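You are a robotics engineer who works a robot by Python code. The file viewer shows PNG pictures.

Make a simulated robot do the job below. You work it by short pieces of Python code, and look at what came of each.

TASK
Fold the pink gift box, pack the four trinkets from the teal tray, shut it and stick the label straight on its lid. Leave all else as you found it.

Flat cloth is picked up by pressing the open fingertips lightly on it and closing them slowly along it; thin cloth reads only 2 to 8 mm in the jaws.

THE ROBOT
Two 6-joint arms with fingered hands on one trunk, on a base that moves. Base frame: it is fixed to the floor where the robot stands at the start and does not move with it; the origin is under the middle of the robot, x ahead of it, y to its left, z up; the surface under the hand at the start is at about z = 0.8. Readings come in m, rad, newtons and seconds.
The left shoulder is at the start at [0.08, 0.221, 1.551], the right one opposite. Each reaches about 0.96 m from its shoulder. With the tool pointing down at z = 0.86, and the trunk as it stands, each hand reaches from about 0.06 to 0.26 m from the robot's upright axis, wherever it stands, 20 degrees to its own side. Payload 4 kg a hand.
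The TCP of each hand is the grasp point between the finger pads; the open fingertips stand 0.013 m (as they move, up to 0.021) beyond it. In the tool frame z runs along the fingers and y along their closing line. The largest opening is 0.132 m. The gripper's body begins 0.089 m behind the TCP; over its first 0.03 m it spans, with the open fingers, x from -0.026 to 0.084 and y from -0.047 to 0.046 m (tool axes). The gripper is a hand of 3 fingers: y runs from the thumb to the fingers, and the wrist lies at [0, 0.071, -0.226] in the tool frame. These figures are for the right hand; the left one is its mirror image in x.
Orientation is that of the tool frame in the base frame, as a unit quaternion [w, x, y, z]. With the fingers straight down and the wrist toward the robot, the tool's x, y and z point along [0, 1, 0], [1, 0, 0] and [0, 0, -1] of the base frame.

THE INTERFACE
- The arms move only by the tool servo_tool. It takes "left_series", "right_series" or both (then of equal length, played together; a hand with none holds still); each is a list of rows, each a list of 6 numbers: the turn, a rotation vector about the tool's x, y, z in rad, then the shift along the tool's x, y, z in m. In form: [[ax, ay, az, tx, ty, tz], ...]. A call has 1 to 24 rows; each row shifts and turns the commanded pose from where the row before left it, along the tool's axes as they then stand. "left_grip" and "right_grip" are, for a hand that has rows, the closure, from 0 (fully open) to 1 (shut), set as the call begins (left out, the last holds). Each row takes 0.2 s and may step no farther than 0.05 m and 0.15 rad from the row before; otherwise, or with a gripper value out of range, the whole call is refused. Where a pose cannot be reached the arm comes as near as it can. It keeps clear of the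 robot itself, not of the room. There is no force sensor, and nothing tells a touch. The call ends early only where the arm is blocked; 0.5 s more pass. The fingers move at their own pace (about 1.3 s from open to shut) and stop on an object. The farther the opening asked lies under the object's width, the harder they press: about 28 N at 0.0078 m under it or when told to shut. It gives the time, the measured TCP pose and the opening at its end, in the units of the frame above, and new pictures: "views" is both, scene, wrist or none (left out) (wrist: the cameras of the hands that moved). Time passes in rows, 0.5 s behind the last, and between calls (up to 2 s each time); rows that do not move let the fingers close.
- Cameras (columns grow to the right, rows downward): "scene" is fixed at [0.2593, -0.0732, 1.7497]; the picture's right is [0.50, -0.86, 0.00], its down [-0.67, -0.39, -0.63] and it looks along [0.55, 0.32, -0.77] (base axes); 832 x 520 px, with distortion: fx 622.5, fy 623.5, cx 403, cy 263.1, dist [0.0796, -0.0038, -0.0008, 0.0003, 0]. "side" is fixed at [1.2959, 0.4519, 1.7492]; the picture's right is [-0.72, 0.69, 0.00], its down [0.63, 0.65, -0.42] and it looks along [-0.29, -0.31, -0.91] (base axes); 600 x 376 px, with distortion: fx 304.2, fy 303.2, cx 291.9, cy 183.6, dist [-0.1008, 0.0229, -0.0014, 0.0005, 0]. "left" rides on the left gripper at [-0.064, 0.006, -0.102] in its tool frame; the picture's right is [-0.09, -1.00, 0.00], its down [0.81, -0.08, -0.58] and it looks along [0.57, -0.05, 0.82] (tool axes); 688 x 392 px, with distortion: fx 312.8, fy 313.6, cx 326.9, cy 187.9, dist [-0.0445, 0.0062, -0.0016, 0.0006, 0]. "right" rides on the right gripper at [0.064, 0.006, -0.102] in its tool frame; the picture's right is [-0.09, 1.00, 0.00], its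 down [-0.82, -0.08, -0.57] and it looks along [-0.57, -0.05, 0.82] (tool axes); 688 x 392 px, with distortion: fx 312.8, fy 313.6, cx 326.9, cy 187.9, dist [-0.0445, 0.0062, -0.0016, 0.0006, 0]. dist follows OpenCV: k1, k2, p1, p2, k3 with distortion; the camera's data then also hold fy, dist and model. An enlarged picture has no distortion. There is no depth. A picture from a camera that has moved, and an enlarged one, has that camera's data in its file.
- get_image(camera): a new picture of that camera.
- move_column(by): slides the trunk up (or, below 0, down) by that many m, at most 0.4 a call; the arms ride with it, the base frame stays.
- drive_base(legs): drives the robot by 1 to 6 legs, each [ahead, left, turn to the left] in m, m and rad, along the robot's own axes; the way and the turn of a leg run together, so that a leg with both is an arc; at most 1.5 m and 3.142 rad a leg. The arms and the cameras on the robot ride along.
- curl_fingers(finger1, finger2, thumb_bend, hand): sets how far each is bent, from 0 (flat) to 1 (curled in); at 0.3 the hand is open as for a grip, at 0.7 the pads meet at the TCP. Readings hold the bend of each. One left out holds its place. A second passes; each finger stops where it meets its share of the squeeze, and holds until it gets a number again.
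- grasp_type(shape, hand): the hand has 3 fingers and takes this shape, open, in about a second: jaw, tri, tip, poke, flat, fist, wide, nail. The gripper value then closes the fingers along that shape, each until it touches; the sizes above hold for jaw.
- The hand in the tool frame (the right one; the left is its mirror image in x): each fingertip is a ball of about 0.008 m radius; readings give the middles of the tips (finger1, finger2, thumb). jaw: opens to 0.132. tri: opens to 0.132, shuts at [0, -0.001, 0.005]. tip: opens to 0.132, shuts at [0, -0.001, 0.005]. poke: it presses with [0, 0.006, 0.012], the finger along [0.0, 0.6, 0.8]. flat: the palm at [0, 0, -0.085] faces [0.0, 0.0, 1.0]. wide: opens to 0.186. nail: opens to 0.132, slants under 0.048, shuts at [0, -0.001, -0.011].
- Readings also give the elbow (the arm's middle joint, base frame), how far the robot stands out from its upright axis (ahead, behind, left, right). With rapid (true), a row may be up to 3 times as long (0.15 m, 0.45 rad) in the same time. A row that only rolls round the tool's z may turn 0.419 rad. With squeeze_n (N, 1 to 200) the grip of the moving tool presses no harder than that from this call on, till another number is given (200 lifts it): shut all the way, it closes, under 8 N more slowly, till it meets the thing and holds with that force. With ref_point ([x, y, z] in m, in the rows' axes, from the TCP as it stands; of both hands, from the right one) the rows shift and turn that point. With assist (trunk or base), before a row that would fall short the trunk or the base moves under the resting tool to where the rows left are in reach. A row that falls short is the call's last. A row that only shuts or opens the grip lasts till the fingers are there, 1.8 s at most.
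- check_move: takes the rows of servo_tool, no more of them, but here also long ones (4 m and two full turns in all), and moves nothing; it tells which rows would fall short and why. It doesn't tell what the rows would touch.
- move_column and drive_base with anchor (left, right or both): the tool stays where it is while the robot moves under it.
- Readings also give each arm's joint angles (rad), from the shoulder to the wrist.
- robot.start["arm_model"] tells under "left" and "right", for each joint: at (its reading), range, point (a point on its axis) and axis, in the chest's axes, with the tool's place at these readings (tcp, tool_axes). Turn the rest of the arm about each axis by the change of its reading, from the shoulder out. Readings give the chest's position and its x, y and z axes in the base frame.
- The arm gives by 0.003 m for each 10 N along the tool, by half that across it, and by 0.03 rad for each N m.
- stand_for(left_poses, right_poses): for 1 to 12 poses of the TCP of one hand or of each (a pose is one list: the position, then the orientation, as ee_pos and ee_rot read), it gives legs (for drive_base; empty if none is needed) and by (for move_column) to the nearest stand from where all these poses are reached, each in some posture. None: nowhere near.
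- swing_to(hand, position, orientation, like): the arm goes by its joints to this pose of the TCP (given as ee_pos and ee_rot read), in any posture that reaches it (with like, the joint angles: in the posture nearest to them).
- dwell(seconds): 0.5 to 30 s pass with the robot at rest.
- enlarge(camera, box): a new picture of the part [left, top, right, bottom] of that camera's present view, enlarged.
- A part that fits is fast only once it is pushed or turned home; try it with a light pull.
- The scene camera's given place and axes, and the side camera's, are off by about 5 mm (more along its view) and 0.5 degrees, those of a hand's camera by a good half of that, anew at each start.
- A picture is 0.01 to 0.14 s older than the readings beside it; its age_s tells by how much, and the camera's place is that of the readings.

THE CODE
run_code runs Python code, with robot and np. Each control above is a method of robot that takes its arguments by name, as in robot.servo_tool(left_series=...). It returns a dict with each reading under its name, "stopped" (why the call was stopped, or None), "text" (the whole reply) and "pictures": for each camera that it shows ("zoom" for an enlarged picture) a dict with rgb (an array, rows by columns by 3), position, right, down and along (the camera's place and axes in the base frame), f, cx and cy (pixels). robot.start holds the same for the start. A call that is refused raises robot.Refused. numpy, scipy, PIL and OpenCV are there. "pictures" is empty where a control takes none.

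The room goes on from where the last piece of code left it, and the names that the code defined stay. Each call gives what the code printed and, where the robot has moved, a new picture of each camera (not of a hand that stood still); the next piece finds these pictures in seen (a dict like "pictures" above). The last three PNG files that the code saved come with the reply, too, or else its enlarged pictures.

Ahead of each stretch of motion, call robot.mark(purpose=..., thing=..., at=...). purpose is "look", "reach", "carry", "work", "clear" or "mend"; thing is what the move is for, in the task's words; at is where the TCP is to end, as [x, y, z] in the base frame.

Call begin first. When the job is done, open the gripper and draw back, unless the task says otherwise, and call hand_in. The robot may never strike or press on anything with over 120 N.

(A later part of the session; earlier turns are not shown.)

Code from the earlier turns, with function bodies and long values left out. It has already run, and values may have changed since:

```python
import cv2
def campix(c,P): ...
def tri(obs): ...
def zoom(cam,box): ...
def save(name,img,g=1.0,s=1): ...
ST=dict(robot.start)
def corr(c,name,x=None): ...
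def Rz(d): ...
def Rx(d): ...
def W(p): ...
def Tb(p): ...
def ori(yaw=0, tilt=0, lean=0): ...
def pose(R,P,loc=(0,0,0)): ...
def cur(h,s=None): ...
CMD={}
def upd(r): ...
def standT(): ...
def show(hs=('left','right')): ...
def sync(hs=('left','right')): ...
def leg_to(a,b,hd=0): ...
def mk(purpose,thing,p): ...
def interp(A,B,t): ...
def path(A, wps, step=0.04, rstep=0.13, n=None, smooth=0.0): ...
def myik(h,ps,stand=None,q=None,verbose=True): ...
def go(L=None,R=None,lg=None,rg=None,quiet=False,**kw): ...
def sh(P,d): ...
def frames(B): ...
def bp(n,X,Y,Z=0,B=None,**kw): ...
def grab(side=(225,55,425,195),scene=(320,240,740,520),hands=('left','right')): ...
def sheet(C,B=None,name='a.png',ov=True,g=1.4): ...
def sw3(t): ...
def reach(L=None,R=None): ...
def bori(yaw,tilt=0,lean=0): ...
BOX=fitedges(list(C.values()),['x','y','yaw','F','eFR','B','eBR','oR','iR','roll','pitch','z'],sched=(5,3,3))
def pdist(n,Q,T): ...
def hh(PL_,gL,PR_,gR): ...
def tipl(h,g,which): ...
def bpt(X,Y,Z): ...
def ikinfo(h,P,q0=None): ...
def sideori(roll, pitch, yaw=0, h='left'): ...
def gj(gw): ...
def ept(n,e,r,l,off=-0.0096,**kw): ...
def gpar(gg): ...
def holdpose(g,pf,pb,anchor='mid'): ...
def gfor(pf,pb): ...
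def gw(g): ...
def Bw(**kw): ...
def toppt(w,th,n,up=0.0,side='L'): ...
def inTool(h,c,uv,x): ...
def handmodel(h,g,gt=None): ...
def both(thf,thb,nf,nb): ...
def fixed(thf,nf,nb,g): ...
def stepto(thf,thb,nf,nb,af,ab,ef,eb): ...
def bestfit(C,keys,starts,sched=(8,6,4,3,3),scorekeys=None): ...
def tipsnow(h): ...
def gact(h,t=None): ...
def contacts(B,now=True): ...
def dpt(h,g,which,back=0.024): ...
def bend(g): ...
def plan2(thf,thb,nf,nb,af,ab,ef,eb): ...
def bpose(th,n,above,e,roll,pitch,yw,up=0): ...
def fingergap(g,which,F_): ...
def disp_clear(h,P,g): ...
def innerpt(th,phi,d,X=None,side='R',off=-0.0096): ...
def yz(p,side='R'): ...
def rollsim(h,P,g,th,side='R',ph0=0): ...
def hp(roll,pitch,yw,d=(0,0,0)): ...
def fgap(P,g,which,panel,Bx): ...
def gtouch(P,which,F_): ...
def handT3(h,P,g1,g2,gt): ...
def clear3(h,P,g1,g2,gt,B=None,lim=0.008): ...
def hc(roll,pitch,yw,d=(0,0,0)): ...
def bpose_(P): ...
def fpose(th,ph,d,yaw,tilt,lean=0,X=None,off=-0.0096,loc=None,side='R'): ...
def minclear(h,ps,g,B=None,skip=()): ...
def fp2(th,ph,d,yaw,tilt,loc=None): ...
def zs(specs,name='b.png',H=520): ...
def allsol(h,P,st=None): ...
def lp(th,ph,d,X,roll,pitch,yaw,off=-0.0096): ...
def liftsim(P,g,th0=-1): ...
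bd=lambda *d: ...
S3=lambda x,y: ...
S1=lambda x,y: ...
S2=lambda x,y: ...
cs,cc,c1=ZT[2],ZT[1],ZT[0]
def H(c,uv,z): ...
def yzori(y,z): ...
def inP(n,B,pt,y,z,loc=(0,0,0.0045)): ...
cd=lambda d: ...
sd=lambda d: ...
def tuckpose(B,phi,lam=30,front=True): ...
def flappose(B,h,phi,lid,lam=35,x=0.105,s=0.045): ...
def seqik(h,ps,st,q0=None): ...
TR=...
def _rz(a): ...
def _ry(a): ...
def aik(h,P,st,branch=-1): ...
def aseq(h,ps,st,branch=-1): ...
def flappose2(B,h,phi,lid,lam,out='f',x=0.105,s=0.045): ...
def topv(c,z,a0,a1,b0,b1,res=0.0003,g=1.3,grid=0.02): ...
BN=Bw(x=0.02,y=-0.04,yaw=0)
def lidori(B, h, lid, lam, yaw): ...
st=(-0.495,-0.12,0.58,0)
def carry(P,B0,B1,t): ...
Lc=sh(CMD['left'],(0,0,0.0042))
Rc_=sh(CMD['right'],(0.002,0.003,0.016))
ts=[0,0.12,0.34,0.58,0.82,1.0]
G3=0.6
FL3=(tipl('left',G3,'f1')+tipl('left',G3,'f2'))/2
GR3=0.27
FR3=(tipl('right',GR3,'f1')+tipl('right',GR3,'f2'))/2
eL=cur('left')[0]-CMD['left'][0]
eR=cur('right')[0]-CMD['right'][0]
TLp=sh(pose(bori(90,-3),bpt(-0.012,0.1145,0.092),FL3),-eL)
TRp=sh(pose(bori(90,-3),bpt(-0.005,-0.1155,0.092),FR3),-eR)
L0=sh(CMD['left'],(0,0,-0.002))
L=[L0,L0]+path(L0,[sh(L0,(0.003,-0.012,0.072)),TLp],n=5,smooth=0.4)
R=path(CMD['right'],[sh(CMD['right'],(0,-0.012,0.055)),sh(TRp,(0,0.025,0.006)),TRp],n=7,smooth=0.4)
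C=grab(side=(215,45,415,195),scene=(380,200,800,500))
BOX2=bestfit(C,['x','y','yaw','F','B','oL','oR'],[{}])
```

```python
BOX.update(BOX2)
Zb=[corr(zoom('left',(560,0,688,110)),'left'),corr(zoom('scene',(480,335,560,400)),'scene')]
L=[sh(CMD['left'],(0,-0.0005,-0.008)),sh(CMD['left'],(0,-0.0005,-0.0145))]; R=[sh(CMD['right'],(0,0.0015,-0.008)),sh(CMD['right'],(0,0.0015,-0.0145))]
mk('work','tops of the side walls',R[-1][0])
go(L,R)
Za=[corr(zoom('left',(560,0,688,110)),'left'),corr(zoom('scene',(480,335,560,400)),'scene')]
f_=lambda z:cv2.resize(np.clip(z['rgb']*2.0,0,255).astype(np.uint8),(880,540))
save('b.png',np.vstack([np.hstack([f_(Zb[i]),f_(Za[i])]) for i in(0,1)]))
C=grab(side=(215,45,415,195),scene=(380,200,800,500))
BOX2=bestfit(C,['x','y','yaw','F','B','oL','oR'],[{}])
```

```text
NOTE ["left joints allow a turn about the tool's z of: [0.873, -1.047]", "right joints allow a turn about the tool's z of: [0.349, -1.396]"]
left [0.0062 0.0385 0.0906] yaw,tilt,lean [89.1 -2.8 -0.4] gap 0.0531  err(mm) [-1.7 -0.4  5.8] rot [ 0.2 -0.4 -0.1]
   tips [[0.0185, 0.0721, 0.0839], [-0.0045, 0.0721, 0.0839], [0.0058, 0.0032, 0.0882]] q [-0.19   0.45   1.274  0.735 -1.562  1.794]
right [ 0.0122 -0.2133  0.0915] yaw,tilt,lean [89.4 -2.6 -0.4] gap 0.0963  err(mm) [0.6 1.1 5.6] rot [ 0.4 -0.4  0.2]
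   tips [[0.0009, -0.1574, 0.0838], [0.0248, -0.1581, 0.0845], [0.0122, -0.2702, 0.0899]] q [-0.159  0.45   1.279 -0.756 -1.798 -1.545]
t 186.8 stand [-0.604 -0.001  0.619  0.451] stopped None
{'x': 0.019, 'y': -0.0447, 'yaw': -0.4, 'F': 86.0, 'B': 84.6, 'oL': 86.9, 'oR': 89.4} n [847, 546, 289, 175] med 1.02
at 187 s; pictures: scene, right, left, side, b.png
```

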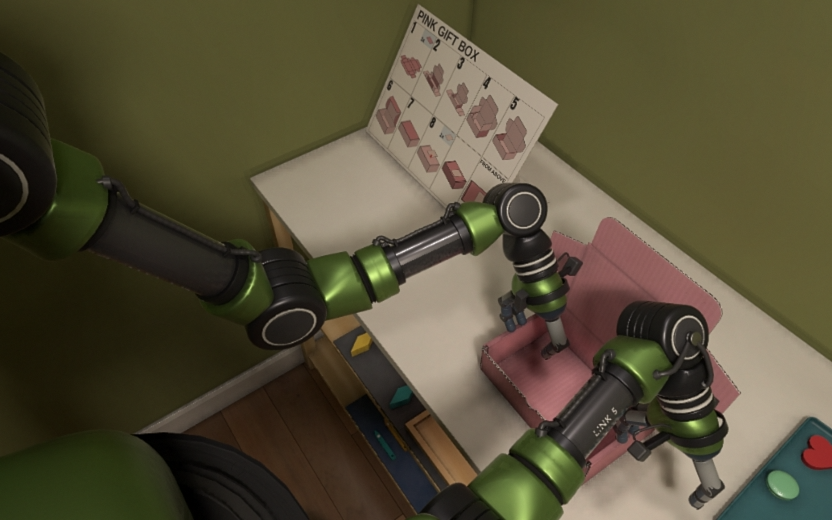

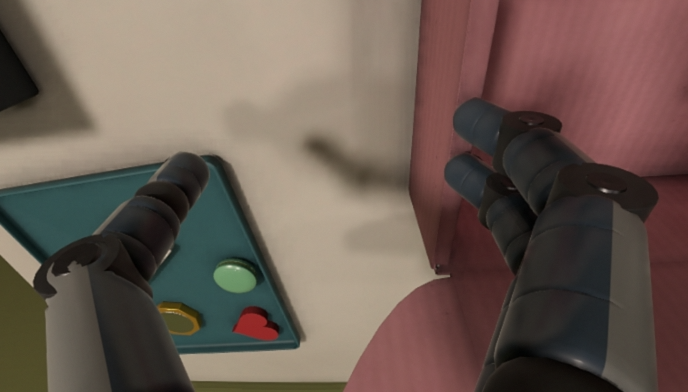

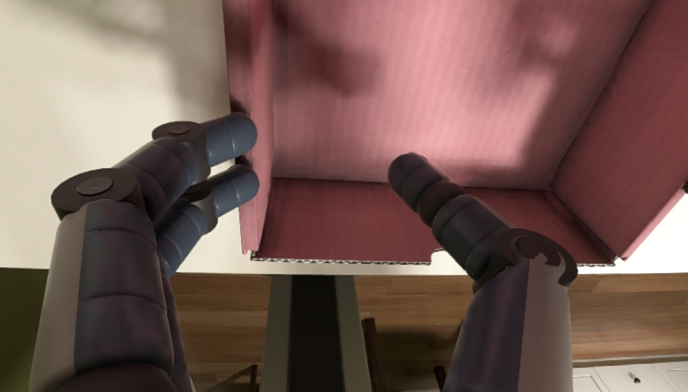

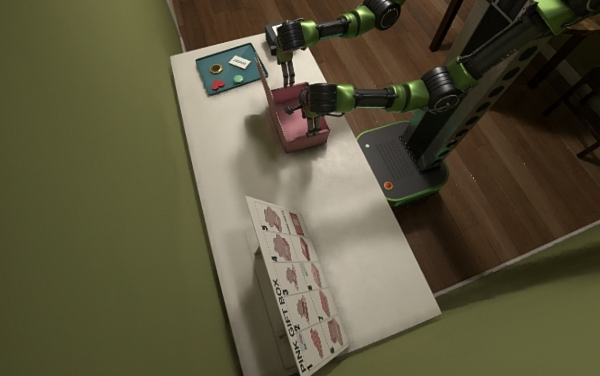

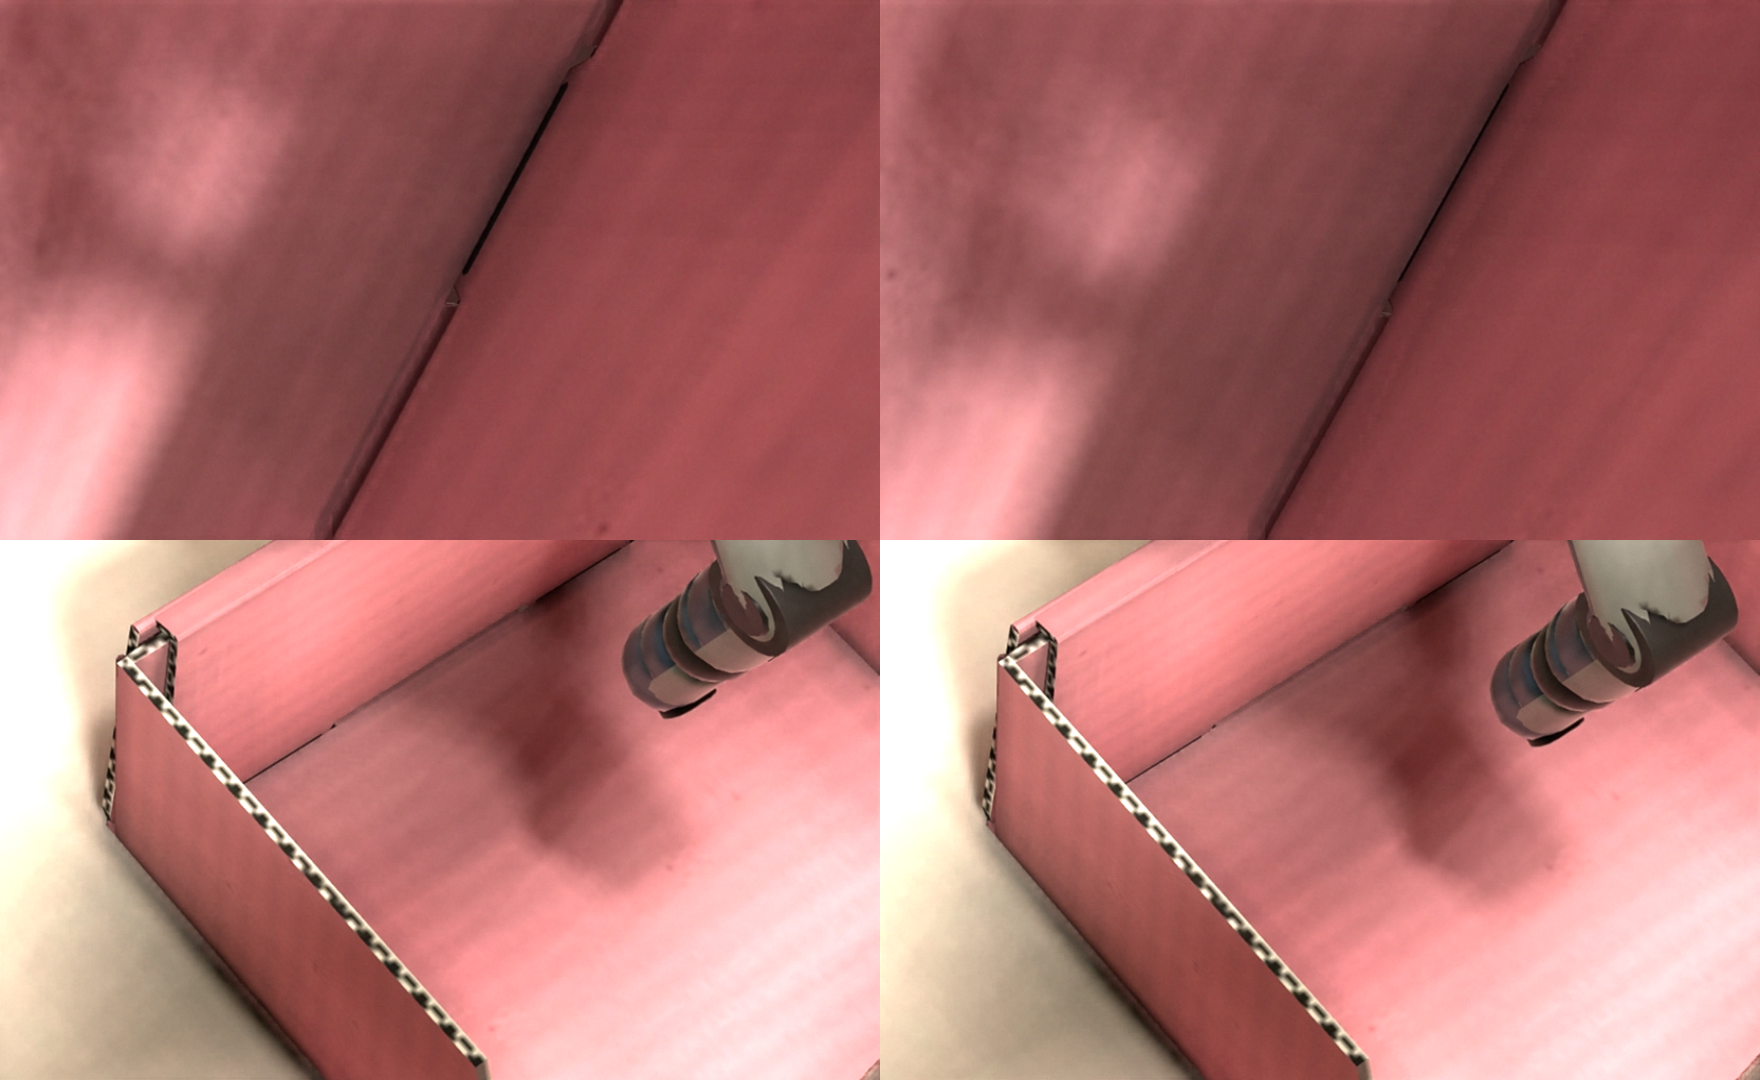

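```python
BOX.update(BOX2); BOX.update(oL=88,oR=89,F=85,B=84)
from scipy.optimize import differential_evolution
WID={'sweet':0.080,'oct':0.049,'heart':0.050,'mac':0.040}; RAD={'oct':0.027,'heart':0.031,'mac':0.020}
def shape_pts(k,X,Y,yw):
    if k=='sweet':
        u,v=np.meshgrid(np.linspace(-0.04,0.04,9),np.linspace(-0.025,0.025,6)); p=np.stack([u.ravel(),v.ravel()],1)
    else:
        t=np.linspace(0,2*np.pi,16,endpoint=False); p=RAD[k]*np.stack([np.cos(t),np.sin(t)],1)
    return p@Rz(yw)[:2,:2].T+[X,Y]
def sdist(k,X,Y,yw,P):
    q=(P-[X,Y])@Rz(yw)[:2,:2]
    if k=='sweet': d=np.abs(q)-[0.04,0.025]; return np.linalg.norm(np.maximum(d,0),axis=1)+np.minimum(d.max(1),0)
    return np.linalg.norm(q,axis=1)-RAD[k]
def lay(x,order,verbose=False):
    m=[]; done=[]
    for i,k in enumerate(order):
        X,Y,yw=x[3*i:3*i+3]; Rm=Rz(yw)[:2,:2]; w=WID[k]/2+0.012
        tips=np.array([[w,0.012],[w,-0.012],[-w,0]])@Rm.T+[X,Y]; kn=np.array([[0.057,0.012],[0.057,-0.012],[-0.058,0],[max(w+0.006,0.04),0.012],[-max(w+0.006,0.04),0]])@Rm.T+[X,Y]
        p=shape_pts(k,X,Y,yw)
        c=[0.0765-np.abs(tips[:,0]).max()-0.009,0.0795-np.abs(kn[:,0]).max()-0.011,0.110-np.abs(kn[:,1]).max()-0.011,0.0765-p[:,0].max(),p[:,0].min()+0.0765-0.006,0.106-np.abs(p[:,1]).max()]
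        for d in done: c+=[sdist(*d,tips).min()-0.008,sdist(*d,p).min()+0.002]
        m.append(min(c)); done.append((k,X,Y,yw))
    if verbose: print([(d[0],*np.round(d[1:3],3).tolist(),round(d[3])) for d in done],np.round(m,4))
    return -min(m)
for order in(('sweet','oct','heart','mac'),):
  for lo in(104,112):
    s=differential_evolution(lay,[(-0.05,0.04),(-0.06,0.06),(lo,140)]*4,args=(order,),seed=1,maxiter=260,popsize=12,tol=1e-4,polish=False); lay(s.x,order,True)
```

```text
[('sweet', 0.035, 0.034, 106), ('oct', 0.022, -0.05, 133), ('heart', -0.033, -0.021, 106), ('mac', -0.019, 0.038, 124)] [0.0067 0.0065 0.0065 0.0067]
[('sweet', -0.015, -0.043, 132), ('oct', 0.006, 0.045, 132), ('heart', 0.007, 0.044, 139), ('mac', 0.036, -0.027, 116)] [0.0061 0.0038 0.003  0.0048]
at 187 s; pictures: none, as the robot has not moved
```

```python
PLACE={'sweet':(0.035,0.034,106),'oct':(0.022,-0.05,133),'heart':(-0.033,-0.021,106),'mac':(-0.019,0.038,124)}
ST1=(-0.497,-0.12,0.58); s0=standT(); DR=np.array([ST1[0]-s0[0],ST1[1]-s0[1],0]); DZ=ST1[2]-s0[2]; print(DR,DZ,leg_to(ST1[0],ST1[1],s0[3]))
Rpre=(np.array([0.1453,-0.4185,0.07-DZ])-DR,ori(135))
Lpark=(np.array([-0.03,0.21,0.18-DZ])-DR,lidori(BOX,'left',0,50,-10))
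Ld=sh(CMD['left'],(0,0,-0.004)); Rd=sh(CMD['right'],(0,0,-0.004))
Lw=path(Ld,[sh(Ld,(0,0.004,0.035)),(Ld[0]+[-0.05,0.09,0.08],interp(Ld,Lpark,0.35)[1]),Lpark],step=0.04,smooth=0.5)
Rw=path(Rd,[sh(Rd,(0,-0.004,0.032)),Rpre],n=len(Lw)-2,smooth=0.5)
L=[Ld]+Lw; R=[Rd]+Rw
print(len(L),minclear('left',path(L[1],L[2:],n=40),G3),minclear('right',path(R[1],R[2:],n=40),GR3))
print(reach(L,R)); myik('left',L); myik('right',R)
rd=[sh(Rpre,DR*t) for t in np.linspace(0,1,12)]+[sh(Rpre,DR+[0,0,DZ])]; ld=[sh(Lpark,DR*t) for t in np.linspace(0,1,12)]+[sh(Lpark,DR+[0,0,DZ])]
print(minclear('right',rd,GR3),minclear('left',ld,G3),[disp_clear('right',P,GR3) for P in rd[::3]])
print([hh(ld[-1],G3,(bpt(X,Y,z),bori(y)),0.4) for X,Y,y in PLACE.values() for z in(0.013,0.11)])
```

```text
[ 0.1067 -0.1191  0.    ] -0.0394000000000001 [0.10767934705446466, -0.12335382013873626, 0.0]
11 {} {'oR': (17.0, 'f2tip', 0), 'sR': (17.5, 'f2tip', 0), 'iR': (18.9, 'f2tip', 0)}
every row is in reach
left 11 rows; ik err 0.0000 margin,row,joint (np.float64(0.02), 10, 4) max dq 0.19 q end [ 0.69 -0.07  2.16  1.13 -1.99  0.97]
right 9 rows; ik err 0.0000 margin,row,joint (np.float64(0.19), 1, 4) max dq 0.13 q end [ 0.06  0.38  1.44 -0.46 -1.3  -2.4 ]
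{} {} ['thtip 98', 'f1tip 101', 'f1tip 82', 'f1tip 82', 'f1mid 88']
['thmid/wrist 84', 'cam/wrist 119', 'thprox/wrist 153', 'thprox/wrist 183', 'thprox/wrist 103', 'thprox/wrist 140', 'thprox/wrist 54', 'cam/wrist 101']
at 187 s; pictures: scene, side
```

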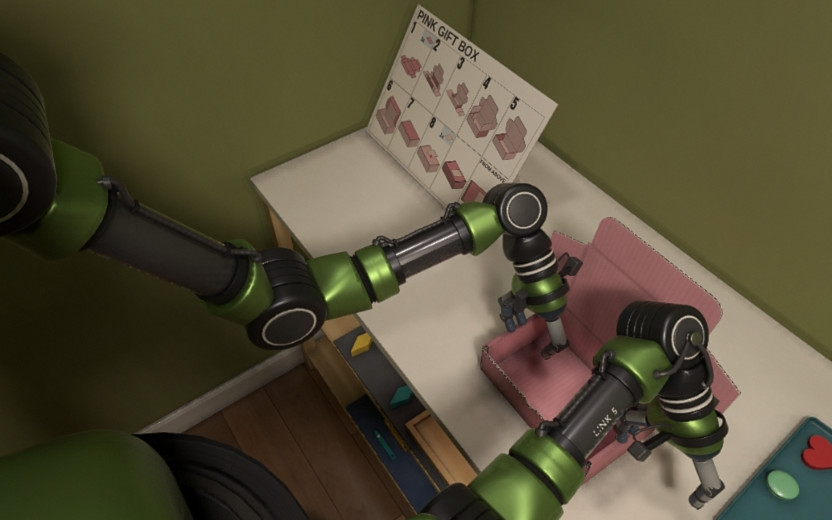

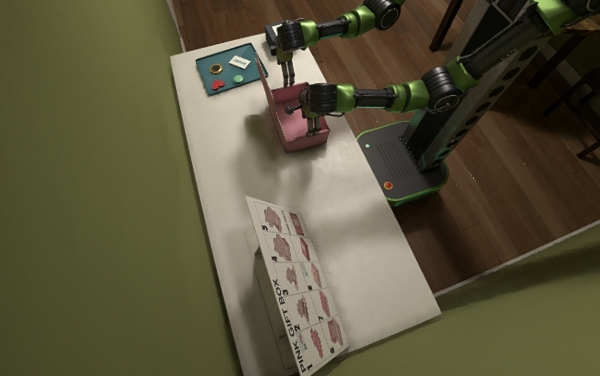

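```python
Lpark=(np.array([-0.03,0.205,0.165-DZ])-DR,lidori(BOX,'left',0,58,5))
Lw=path(Ld,[sh(Ld,(0,0.004,0.035)),(Ld[0]+[-0.05,0.09,0.075],interp(Ld,Lpark,0.35)[1]),Lpark],step=0.04,smooth=0.5)
Rw=path(Rd,[sh(Rd,(0,-0.004,0.032)),Rpre],n=len(Lw)-1,smooth=0.5)
L=[Ld,Ld]+Lw; R=[Rd,Rd]+Rw
Q=myik('left',L); assert 'every' in reach(L,R)
go(L[:1],R[:1],quiet=True); show()
Zc=corr(zoom('left',(560,0,688,110)),'left')
mk('reach','white SWEET box on the teal tray',np.array([0.1453,-0.4185,0.07]))
go(Lw,Rw,quiet=True)
r=upd(robot.drive_base(legs=[leg_to(ST1[0],ST1[1],standT()[3])])); print(r['stopped'])
assert not r['stopped']
r=upd(robot.move_column(by=float(ST1[2]-standT()[2]))); print(r['stopped'])
sync(); show()
cR=corr(robot.get_image(camera='right')['pictures']['right'],'right')
ZS=[corr(zoom('scene',(480,335,560,400)),'scene')]
save('b.png',np.hstack([f_(Zc),f_(ZS[0])]))
```

```text
left 12 rows; ik err 0.0000 margin,row,joint (np.float64(0.33), 11, 2) max dq 0.21 q end [ 0.64 -0.28  2.24  1.04 -1.6   0.89]
NOTE ["left joints allow a turn about the tool's z of: [0.873, -1.047]", "right joints allow a turn about the tool's z of: [0.349, -1.396]"]
left [0.0082 0.0377 0.0903] yaw,tilt,lean [89.3 -2.3 -0.4] gap 0.0531  err(mm) [ 0.3 -1.1  9.5] rot [ 0.7 -0.4  0.1]
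   tips [[0.0204, 0.0715, 0.0839], [-0.0033, 0.0721, 0.0841], [0.0079, 0.0025, 0.0876]] q [-0.195  0.457  1.258  0.723 -1.555  1.798]
right [ 0.0117 -0.2135  0.0919] yaw,tilt,lean [89.7 -1.6 -0.3] gap 0.0952  err(mm) [ 0.2  0.9 10. ] rot [ 1.4 -0.4  0.5]
   tips [[0.0002, -0.1576, 0.0852], [0.0241, -0.1582, 0.086], [0.0119, -0.2704, 0.0893]] q [-0.15   0.454  1.269 -0.735 -1.787 -1.546]
t 187.7 stand [-0.607 -0.002  0.62   0.451] stopped None
NOTE ["left joints allow a turn about the tool's z of: [4.014, -0.698]", "right joints allow a turn about the tool's z of: [1.396, -0.524]"]
None
None
left [-0.031   0.2003  0.1637] yaw,tilt,lean [ 94.2   0.3 -51.9] gap 0.0525  err(mm) [0. 0. 0.] rot [0. 0. 0.]
   tips [[-0.0216, 0.2347, 0.1697], [-0.0371, 0.2343, 0.1519], [-0.025, 0.1656, 0.1611]] q [ 0.658 -0.293  2.244  1.051 -1.609  0.874]
right [ 0.1456 -0.4227  0.0711] yaw,tilt,lean [135.4  -0.   -0.2] gap 0.0977  err(mm) [0. 0. 0.] rot [0. 0. 0.]
   tips [[0.0971, -0.3919, 0.0651], [0.1148, -0.375, 0.0656], [0.1864, -0.4622, 0.0669]] q [ 0.063  0.37   1.463 -0.456 -1.297 -2.414]
t 194.0 stand [-0.496 -0.124  0.581  0.164] stopped None
at 194 s; pictures: scene, right, left, side, b.png
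```

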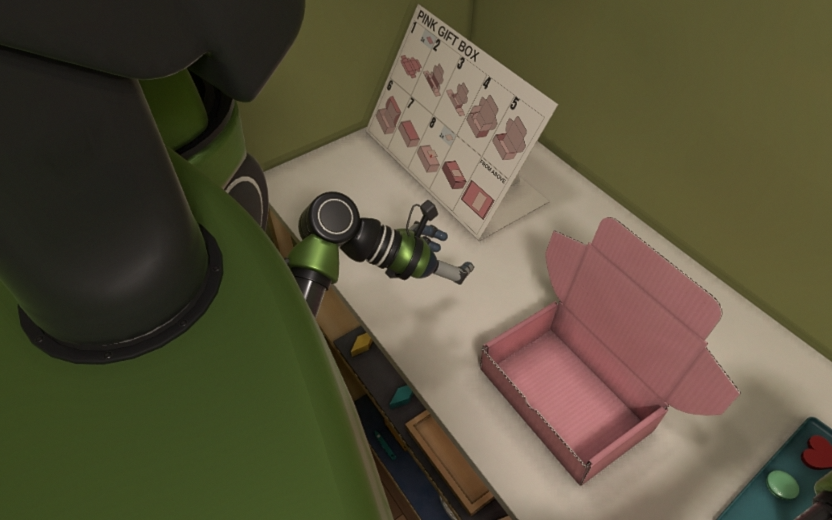

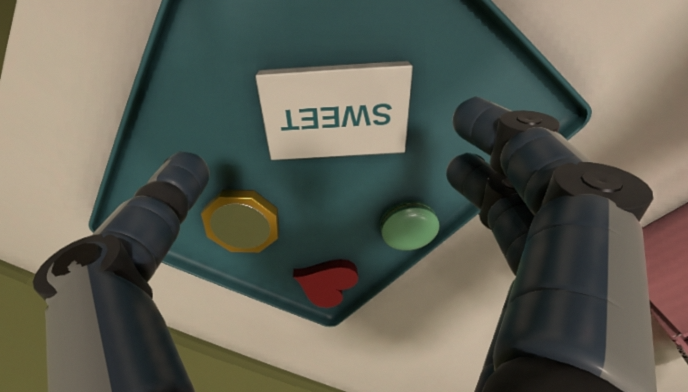

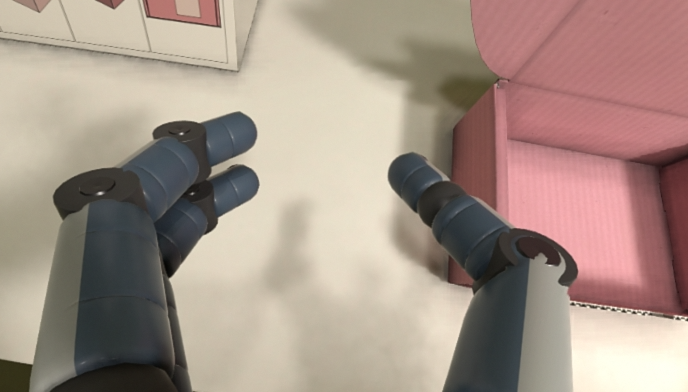

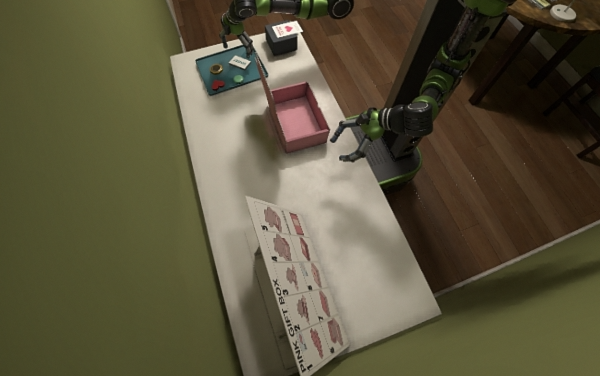

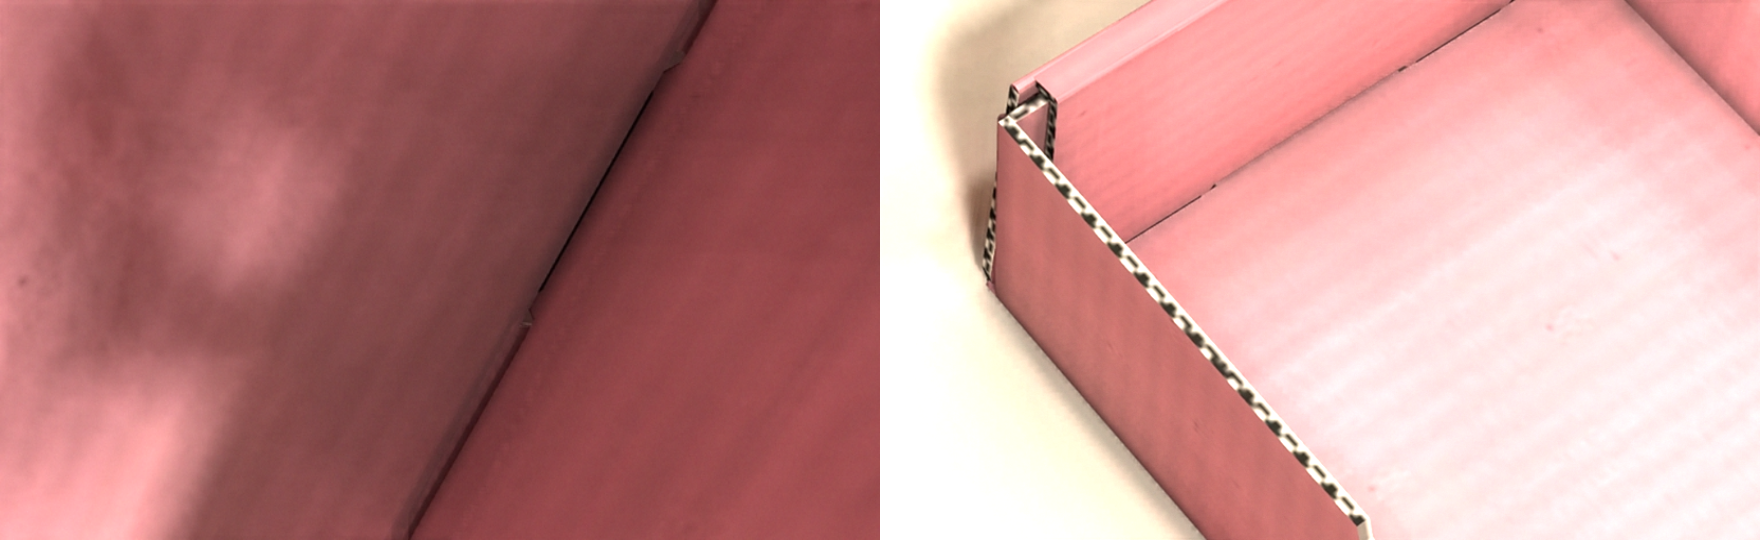

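```python
zr=corr(zoom('right',(190,50,450,320)),'right'); print(zr['rgb'].shape)
z2=corr(zoom('right',(240,50,430,170)),'right'); z3=corr(zoom('right',(190,180,450,320)),'right')
save('b.png',np.vstack([cv2.resize(z['rgb'],None,fx=2,fy=2,interpolation=cv2.INTER_CUBIC) for z in(z2,z3)]),1.7)
for a,b in(((506,613),(256,75)),((707,692),(412,66)),((632,791),(405,152)),((427,708),(271,159))):
    p,e=tri([(cs,S3(*a)),(cR,b)]); print(np.round(Tb(p),4),e,np.round(H(cR,b,0.010),4))
```

```text
(389, 688, 3)
[ 0.1548 -0.4611  0.0129] [array([1.5, 0.4]), array([-1.2,  0.8])] [ 0.155  -0.4608  0.01  ]
[ 0.1004 -0.4033  0.0137] [array([ 0.4, -0.1]), array([-0.4,  0.3])] [ 0.1003 -0.4019  0.01  ]
[ 0.1358 -0.369   0.0129] [array([0.1, 0. ]), array([-0.1,  0.1])] [ 0.1364 -0.3673  0.01  ]
[ 0.1908 -0.4274  0.0125] [array([0.9, 0.4]), array([-0.7,  0.4])] [ 0.1917 -0.4266  0.01  ]
at 194 s; pictures: b.png
```

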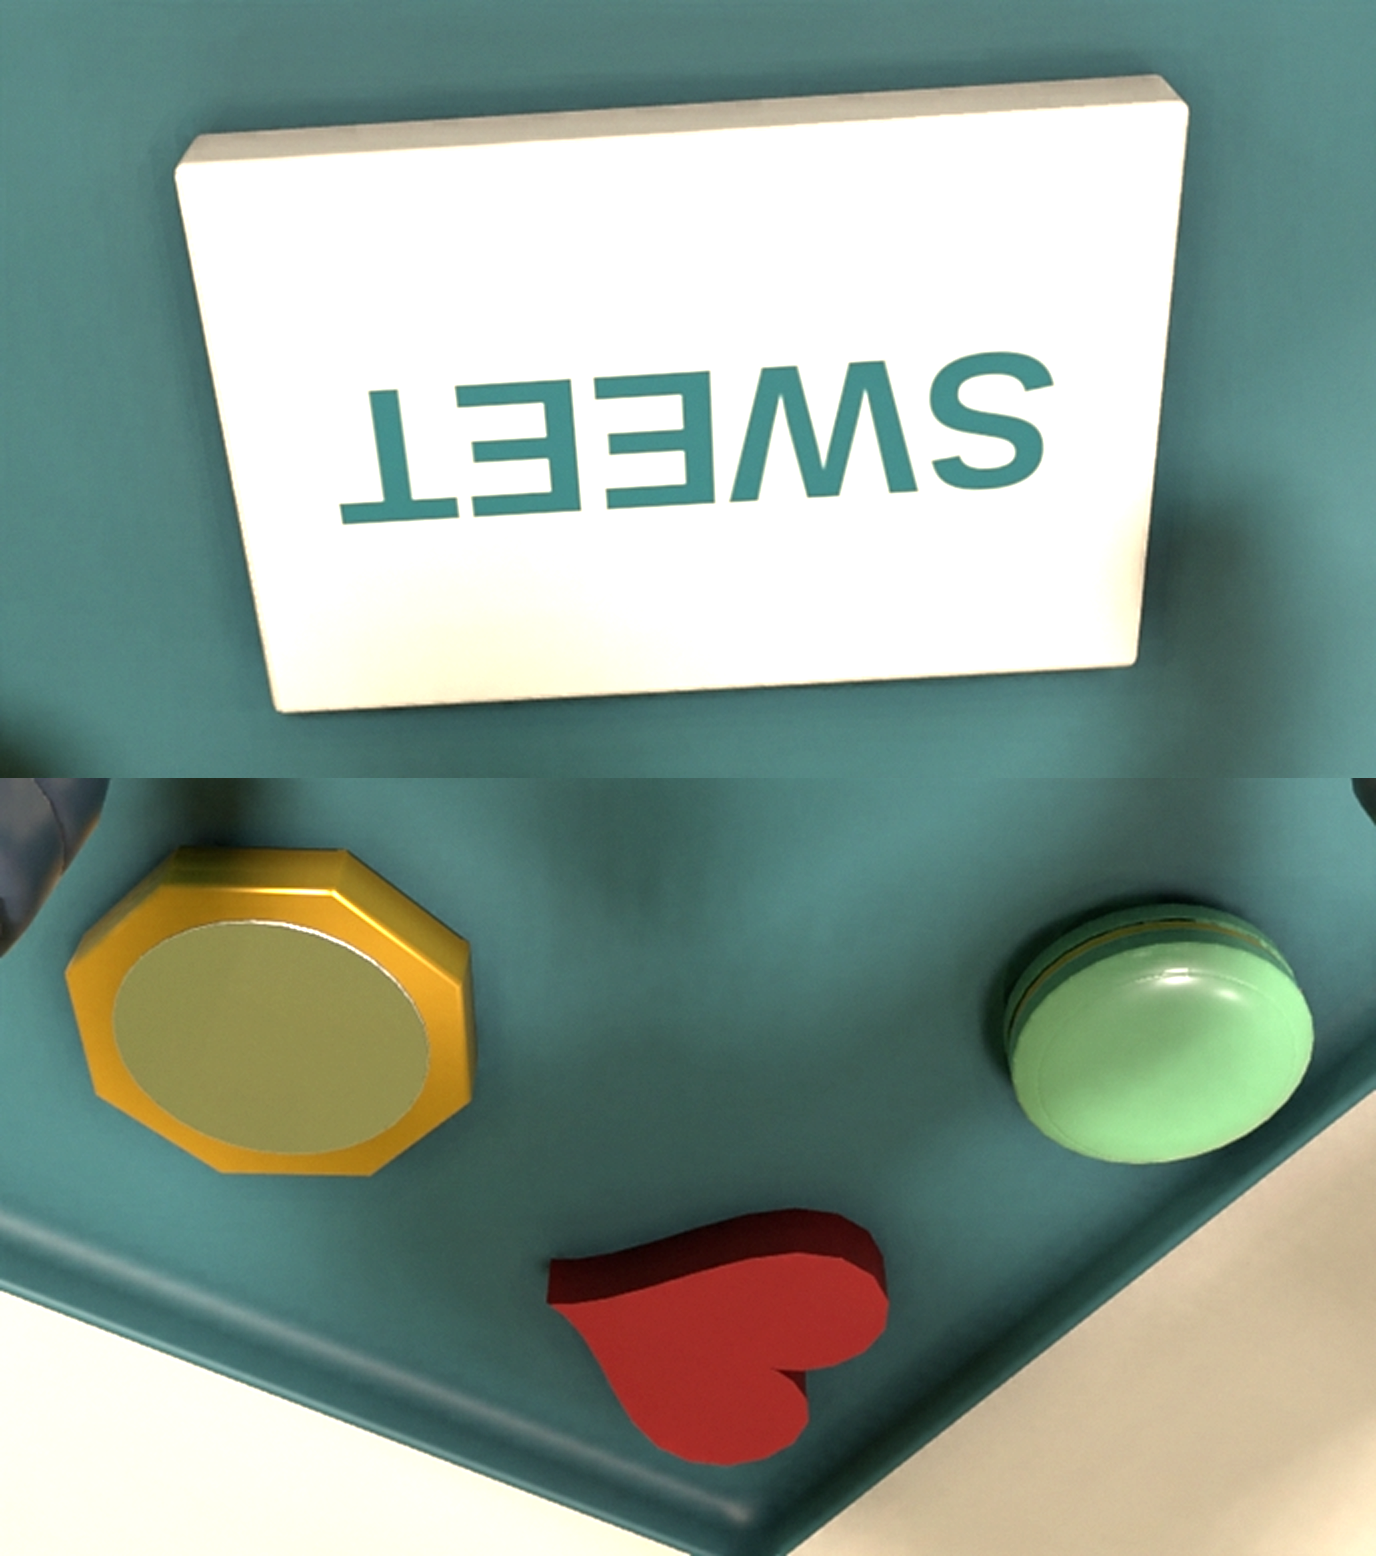

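```python
U=lambda x,y:((x+.5)/2-.5,(y+.5)/2-.5)
def foot(c,top,bot,ztop):
    p=H(c,top,ztop); zs_=np.arange(-0.005,0.012,0.0002); e=[np.linalg.norm(campix(c,W([p[0],p[1],z]))[0]-bot) for z in zs_]; return np.round(p,4),round(zs_[np.argmin(e)],4)
print(foot(z2,U(176,172),U(198,137),0.013),foot(z2,U(1189,103),U(1159,76),0.013))
for nm,a,b in(('htip',(243,928),(549,525)),('notch',(299,1005),(772,590)),('oct',(261,779),(271,261)),('mac',(551,920),(1163,275))):
    p,e=tri([(cs,S3(*a)),(z3,U(*b))]); print(nm,np.round(Tb(p),4),e)
print(foot(z3,U(549,525),U(552,483),0.013),foot(z3,U(332,112),U(345,72),0.013))
oc=np.array([H(z3,U(x,y-778),0.013) for x,y in((161,882),(333,890),(459,985),(471,1100),(372,1175),(220,1170),(98,1094),(66,971))]); print(np.round(oc,4)[:,:2].tolist(),oc.mean(0),np.round(np.degrees(np.arctan2(*(oc-np.roll(oc,1,0))[:,[1,0]].T))%45,1))
ht=np.array([H(z3,U(x,y-778),0.013) for x,y in((549,1303),(620,1291),(700,1268),(770,1254),(830,1254),(875,1278),(888,1305),(870,1345),(825,1367),(772,1368),(808,1412),(780,1453),(725,1466),(670,1455),(630,1420),(595,1355))]); print(np.round(ht,4)[:,:2].tolist())
```

```text
(array([ 0.1545, -0.4606,  0.013 ]), np.float64(0.003)) (array([ 0.0999, -0.403 ,  0.013 ]), np.float64(0.0036))
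htip [ 0.2705 -0.3524  0.0122] [array([0.2, 0.1]), array([-0.2,  0.1])]
notch [ 0.2608 -0.3152  0.012 ] [array([-0.4, -0.2]), array([ 0.5, -0.4])]
oct [ 0.2504 -0.4139  0.0123] [array([1.1, 0.7]), array([-1.9,  1.1])]
mac [ 0.1748 -0.321   0.0145] [array([1.4, 0.2]), array([-2.1,  1.3])]
(array([ 0.2696, -0.353 ,  0.013 ]), np.float64(0.0048)) (array([ 0.2225, -0.4209,  0.013 ]), np.float64(0.0044))
[[0.2349, -0.4379], [0.2224, -0.4208], [0.2253, -0.3999], [0.2415, -0.3868], [0.2628, -0.3892], [0.2757, -0.4065], [0.273, -0.4269], [0.2556, -0.4404]] [ 0.2489 -0.4136  0.013 ] [38.2 36.1 37.1 38.9 38.4 36.7 37.7 37.7]
[[0.2696, -0.353], [0.2605, -0.3463], [0.2486, -0.3402], [0.2395, -0.3341], [0.2338, -0.3272], [0.2336, -0.3182], [0.237, -0.3124], [0.2459, -0.3079], [0.2545, -0.3097], [0.26, -0.3161], [0.265, -0.304], [0.2764, -0.3002], [0.2851, -0.305], [0.2885, -0.3141], [0.2851, -0.3252], [0.2752, -0.3399]]
at 194 s; pictures: none, as the robot has not moved
```

```python
C=grab(side=(215,45,415,195),scene=(420,200,800,500),hands=('left',))
BOX2=bestfit(C,['x','y','yaw','F','B','oL','oR'],[{}]); BOX.update(BOX2)
PICK={'sweet':((0.1455,-0.4152),133.3,0.27),'oct':((0.2496,-0.4139),127.5,0.50),'heart':((0.2565,-0.3262),166,0.52),'mac':((0.1750,-0.3232),170,0.58)}
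ZP=0.0155; ZB=0.0133
def pickpose(k,z=ZP): return (np.array([*PICK[k][0],z]),ori(PICK[k][1]))
def placepose(k,z=ZB,dy=0): X,Y,y=PLACE[k]; return (bpt(X,Y,z-0.0005),bori(y+dy))
def via(k):
    y0=PICK[k][1]; y1=PLACE[k][2]; ym=max(y1,124); X,Y,_=PLACE[k]
    return [pickpose(k,0.045),(np.array([min(0.10,PICK[k][0][0]-0.05),-0.335,0.095]),ori(0.7*y0+0.3*ym)),(np.array([0.030,-0.225,0.112]),ori(0.35*y0+0.65*ym)),(bpt(min(X,0.02),Y-0.012,0.106),bori(ym)),placepose(k,0.055,(ym-y1)*0.3)]
def carrypath(k,A=None):
    return path(A or pickpose(k),via(k)+[placepose(k,0.024)],step=0.042,rstep=0.14,smooth=0.6)+[placepose(k)]
st=standT()
for k in PICK:
    ps=carrypath(k); g=PICK[k][2]; m,Q=aseq('right',ps,st); dense=path(ps[0],ps[1:],n=70)
    mc=minclear('right',dense,g,skip=('base','eFL','eBL','eFR','eBR'))
    T_=frames(BOX); ob=9
    for P in dense:
        p=shape_pts(k,0,0,0); pts=P[0]+np.c_[p[:,1],p[:,0],np.full(len(p),0.012)]@P[1].T
        ob=min(ob,min(pdist(n,pts,T_)[0].min() for n in('F','B','oR','sR','iR','iL','flR','lid')))
    print(k,len(ps),'margin %.2f'%m,'obj %.4f'%ob,mc)
```

```text
{'x': 0.0188, 'y': -0.0437, 'yaw': -0.6, 'F': 85.7, 'B': 84.6, 'oL': 86.6, 'oR': 88.8} n [894, 787, 302] med 0.9
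sweet 15 margin 0.14 obj 0.0058 {'oR': (19.7, 'thtip', 44), 'sR': (19.8, 'thtip', 44), 'B': (17.8, 'thtip', 69), 'lid': (10.0, 'box', 69), 'sL': (10.1, 'f2prox', 68), 'iL': (8.4, 'f2mid', 69), 'oL': (14.8, 'f2mid', 69)}
oct 14 margin 0.25 obj 0.0149 {'oR': (15.0, 'thtip', 54), 'sR': (9.2, 'thprox', 67), 'iR': (9.2, 'thprox', 69), 'lid': (11.3, 'thprox', 68), 'flR': (16.6, 'thprox', 67), 'B': (10.1, 'thprox', 69)}
heart 15 margin 0.04 obj 0.0120 {'oR': (19.0, 'thtip', 49), 'sR': (19.1, 'thtip', 50), 'iR': (19.3, 'thtip', 50), 'F': (9.2, 'f1mid', 63)}
mac 14 margin 0.09 obj 0.0203 {'F': (10.2, 'f1prox', 69), 'sL': (14.4, 'f2prox', 67), 'iL': (13.4, 'f2prox', 69), 'oL': (19.8, 'f2prox', 69)}
at 194 s; pictures: 668_zoom.png, 669_zoom.png
```

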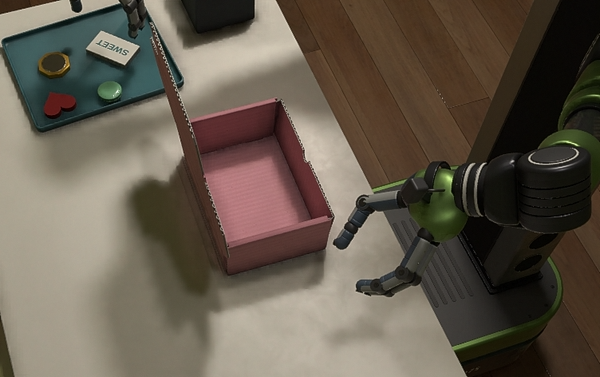

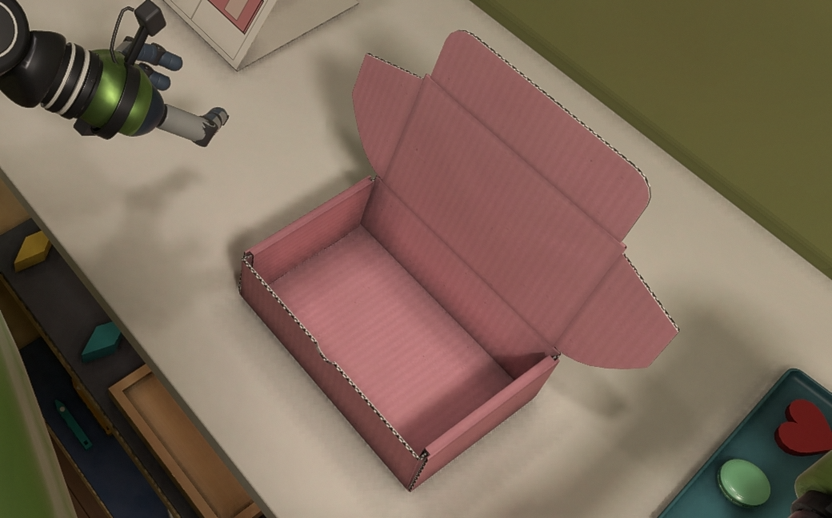

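```python
PLACE['sweet']=(0.033,0.034,106)
NAME={'sweet':'white SWEET box','oct':'gold mirror','heart':'red heart','mac':'green macaron'}
def grip(k,sq=10):
    P=pickpose(k); mk('reach',NAME[k],P[0])
    go(None,path(CMD['right'],[pickpose(k,0.035)],step=0.04)+[pickpose(k,0.021),P])
    r=go(None,[P],rg=1.0,squeeze_n=sq); print(r['right_bend'],r['right_fingertips']); return r
r=grip('sweet')
assert 0.070<r['right_finger_gap']<0.088
ps=carrypath('sweet',CMD['right']); assert 'every' in reach(None,ps)
mk('carry',NAME['sweet'],ps[-1][0]); r=go(None,ps); print(r['right_fingertips'])
```

```text
NOTE ["right joints allow a turn about the tool's z of: [2.269, -0.524]"]
right [ 0.1462 -0.4126  0.0139] yaw,tilt,lean [133.4   0.2  -0.1] gap 0.0973  err(mm) [ 0.7  2.6 -1.6] rot [0.3 0.  0.1]
   tips [[0.0987, -0.3801, 0.0082], [0.1171, -0.3639, 0.0086], [0.1856, -0.4535, 0.0095]] q [ 0.044  0.363  1.309 -0.506 -1.182 -2.286]
t 195.0 stand [-0.496 -0.124  0.581  0.164] stopped None
NOTE ["right joints allow a turn about the tool's z of: [2.269, -0.524]"]
right [ 0.1458 -0.4123  0.0134] yaw,tilt,lean [133.4   0.3  -0.3] gap 0.0772  err(mm) [ 0.3  2.9 -2.1] rot [0.4 0.  0.1]
   tips [[0.1031, -0.3851, 0.0085], [0.1214, -0.3698, 0.0092], [0.178, -0.4463, 0.0093]] q [ 0.044  0.363  1.307 -0.503 -1.182 -2.288]
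t 196.1 stand [-0.497 -0.124  0.581  0.164] stopped None
[0.45, 0.46, 0.47] [[0.0123, 0.0491, 0.0051], [-0.0115, 0.0476, 0.0045], [-0.0001, -0.0468, 0.0039]]
NOTE ["right joints allow a turn about the tool's z of: [0.524, -1.745]"]
right [ 0.0528 -0.0084  0.0138] yaw,tilt,lean [105.1  -0.1  -0.1] gap 0.0742  err(mm) [0.6 1.6 0.5] rot [-0.1 -0.1 -0.3]
   tips [[0.0296, 0.033, 0.0088], [0.0527, 0.0395, 0.0089], [0.0642, -0.0527, 0.01]] q [-0.726  0.693  0.761 -0.627 -1.77  -1.129]
t 199.7 stand [-0.497 -0.122  0.582  0.164] stopped None
[[0.0116, 0.046, 0.0049], [-0.0124, 0.0463, 0.0048], [0.0005, -0.0457, 0.0039]]
at 200 s; pictures: scene, right, side
```

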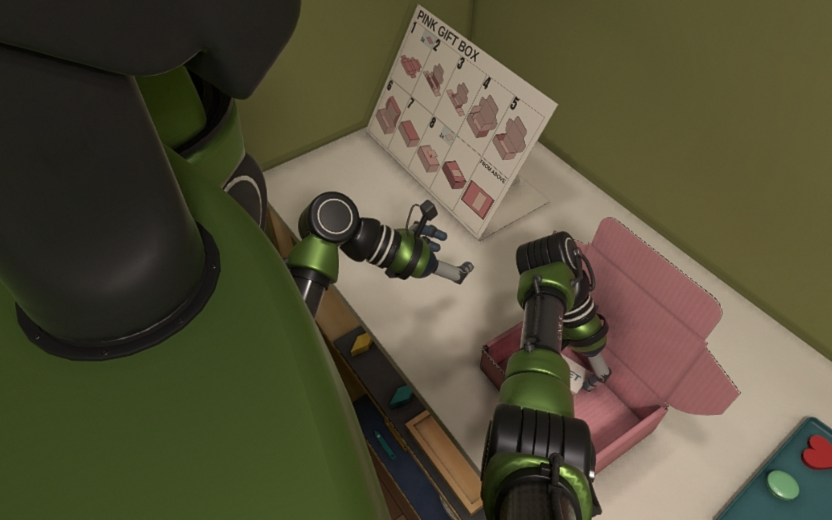

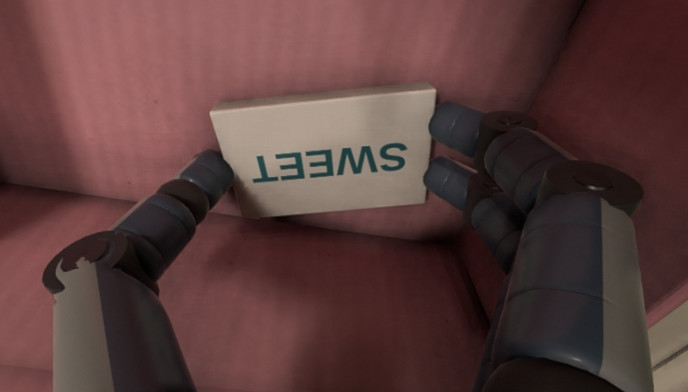

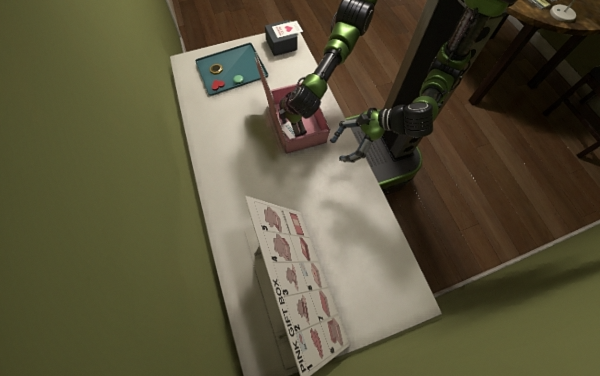

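```python
print(PICK,PLACE,NAME,ZP,ZB)
show()
```

```text
{'sweet': ((0.1455, -0.4152), 133.3, 0.27), 'oct': ((0.2496, -0.4139), 127.5, 0.5), 'heart': ((0.2565, -0.3262), 166, 0.52), 'mac': ((0.175, -0.3232), 170, 0.58)} {'sweet': (0.033, 0.034, 106), 'oct': (0.022, -0.05, 133), 'heart': (-0.033, -0.021, 106), 'mac': (-0.019, 0.038, 124)} {'sweet': 'white SWEET box', 'oct': 'gold mirror', 'heart': 'red heart', 'mac': 'green macaron'} 0.0155 0.0133
left [-0.0312  0.2031  0.1636] yaw,tilt,lean [ 94.2   0.3 -51.9] gap 0.0525  err(mm) [-0.3  2.7 -0.1] rot [0. 0. 0.]
   tips [[-0.0219, 0.2375, 0.1696], [-0.0374, 0.237, 0.1518], [-0.0252, 0.1683, 0.161]] q [ 0.658 -0.293  2.244  1.051 -1.609  0.874]
right [ 0.0528 -0.0084  0.0138] yaw,tilt,lean [105.1  -0.1  -0.1] gap 0.0742  err(mm) [0.6 1.6 0.5] rot [-0.1 -0.1 -0.3]
   tips [[0.0296, 0.033, 0.0088], [0.0527, 0.0395, 0.0089], [0.0642, -0.0527, 0.01]] q [-0.726  0.693  0.761 -0.627 -1.77  -1.129]
t 199.7 stand [-0.497 -0.122  0.582  0.164] stopped None
at 200 s; pictures: none, as the robot has not moved
```

```python
zs([('side',(215,45,415,195),1.2),('scene',(420,200,832,500),1.2)])
r=robot.get_image(camera='right'); save('a.png',r['pictures']['right']['rgb'])
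```

```text
at 200 s; pictures: b.png, a.png
```

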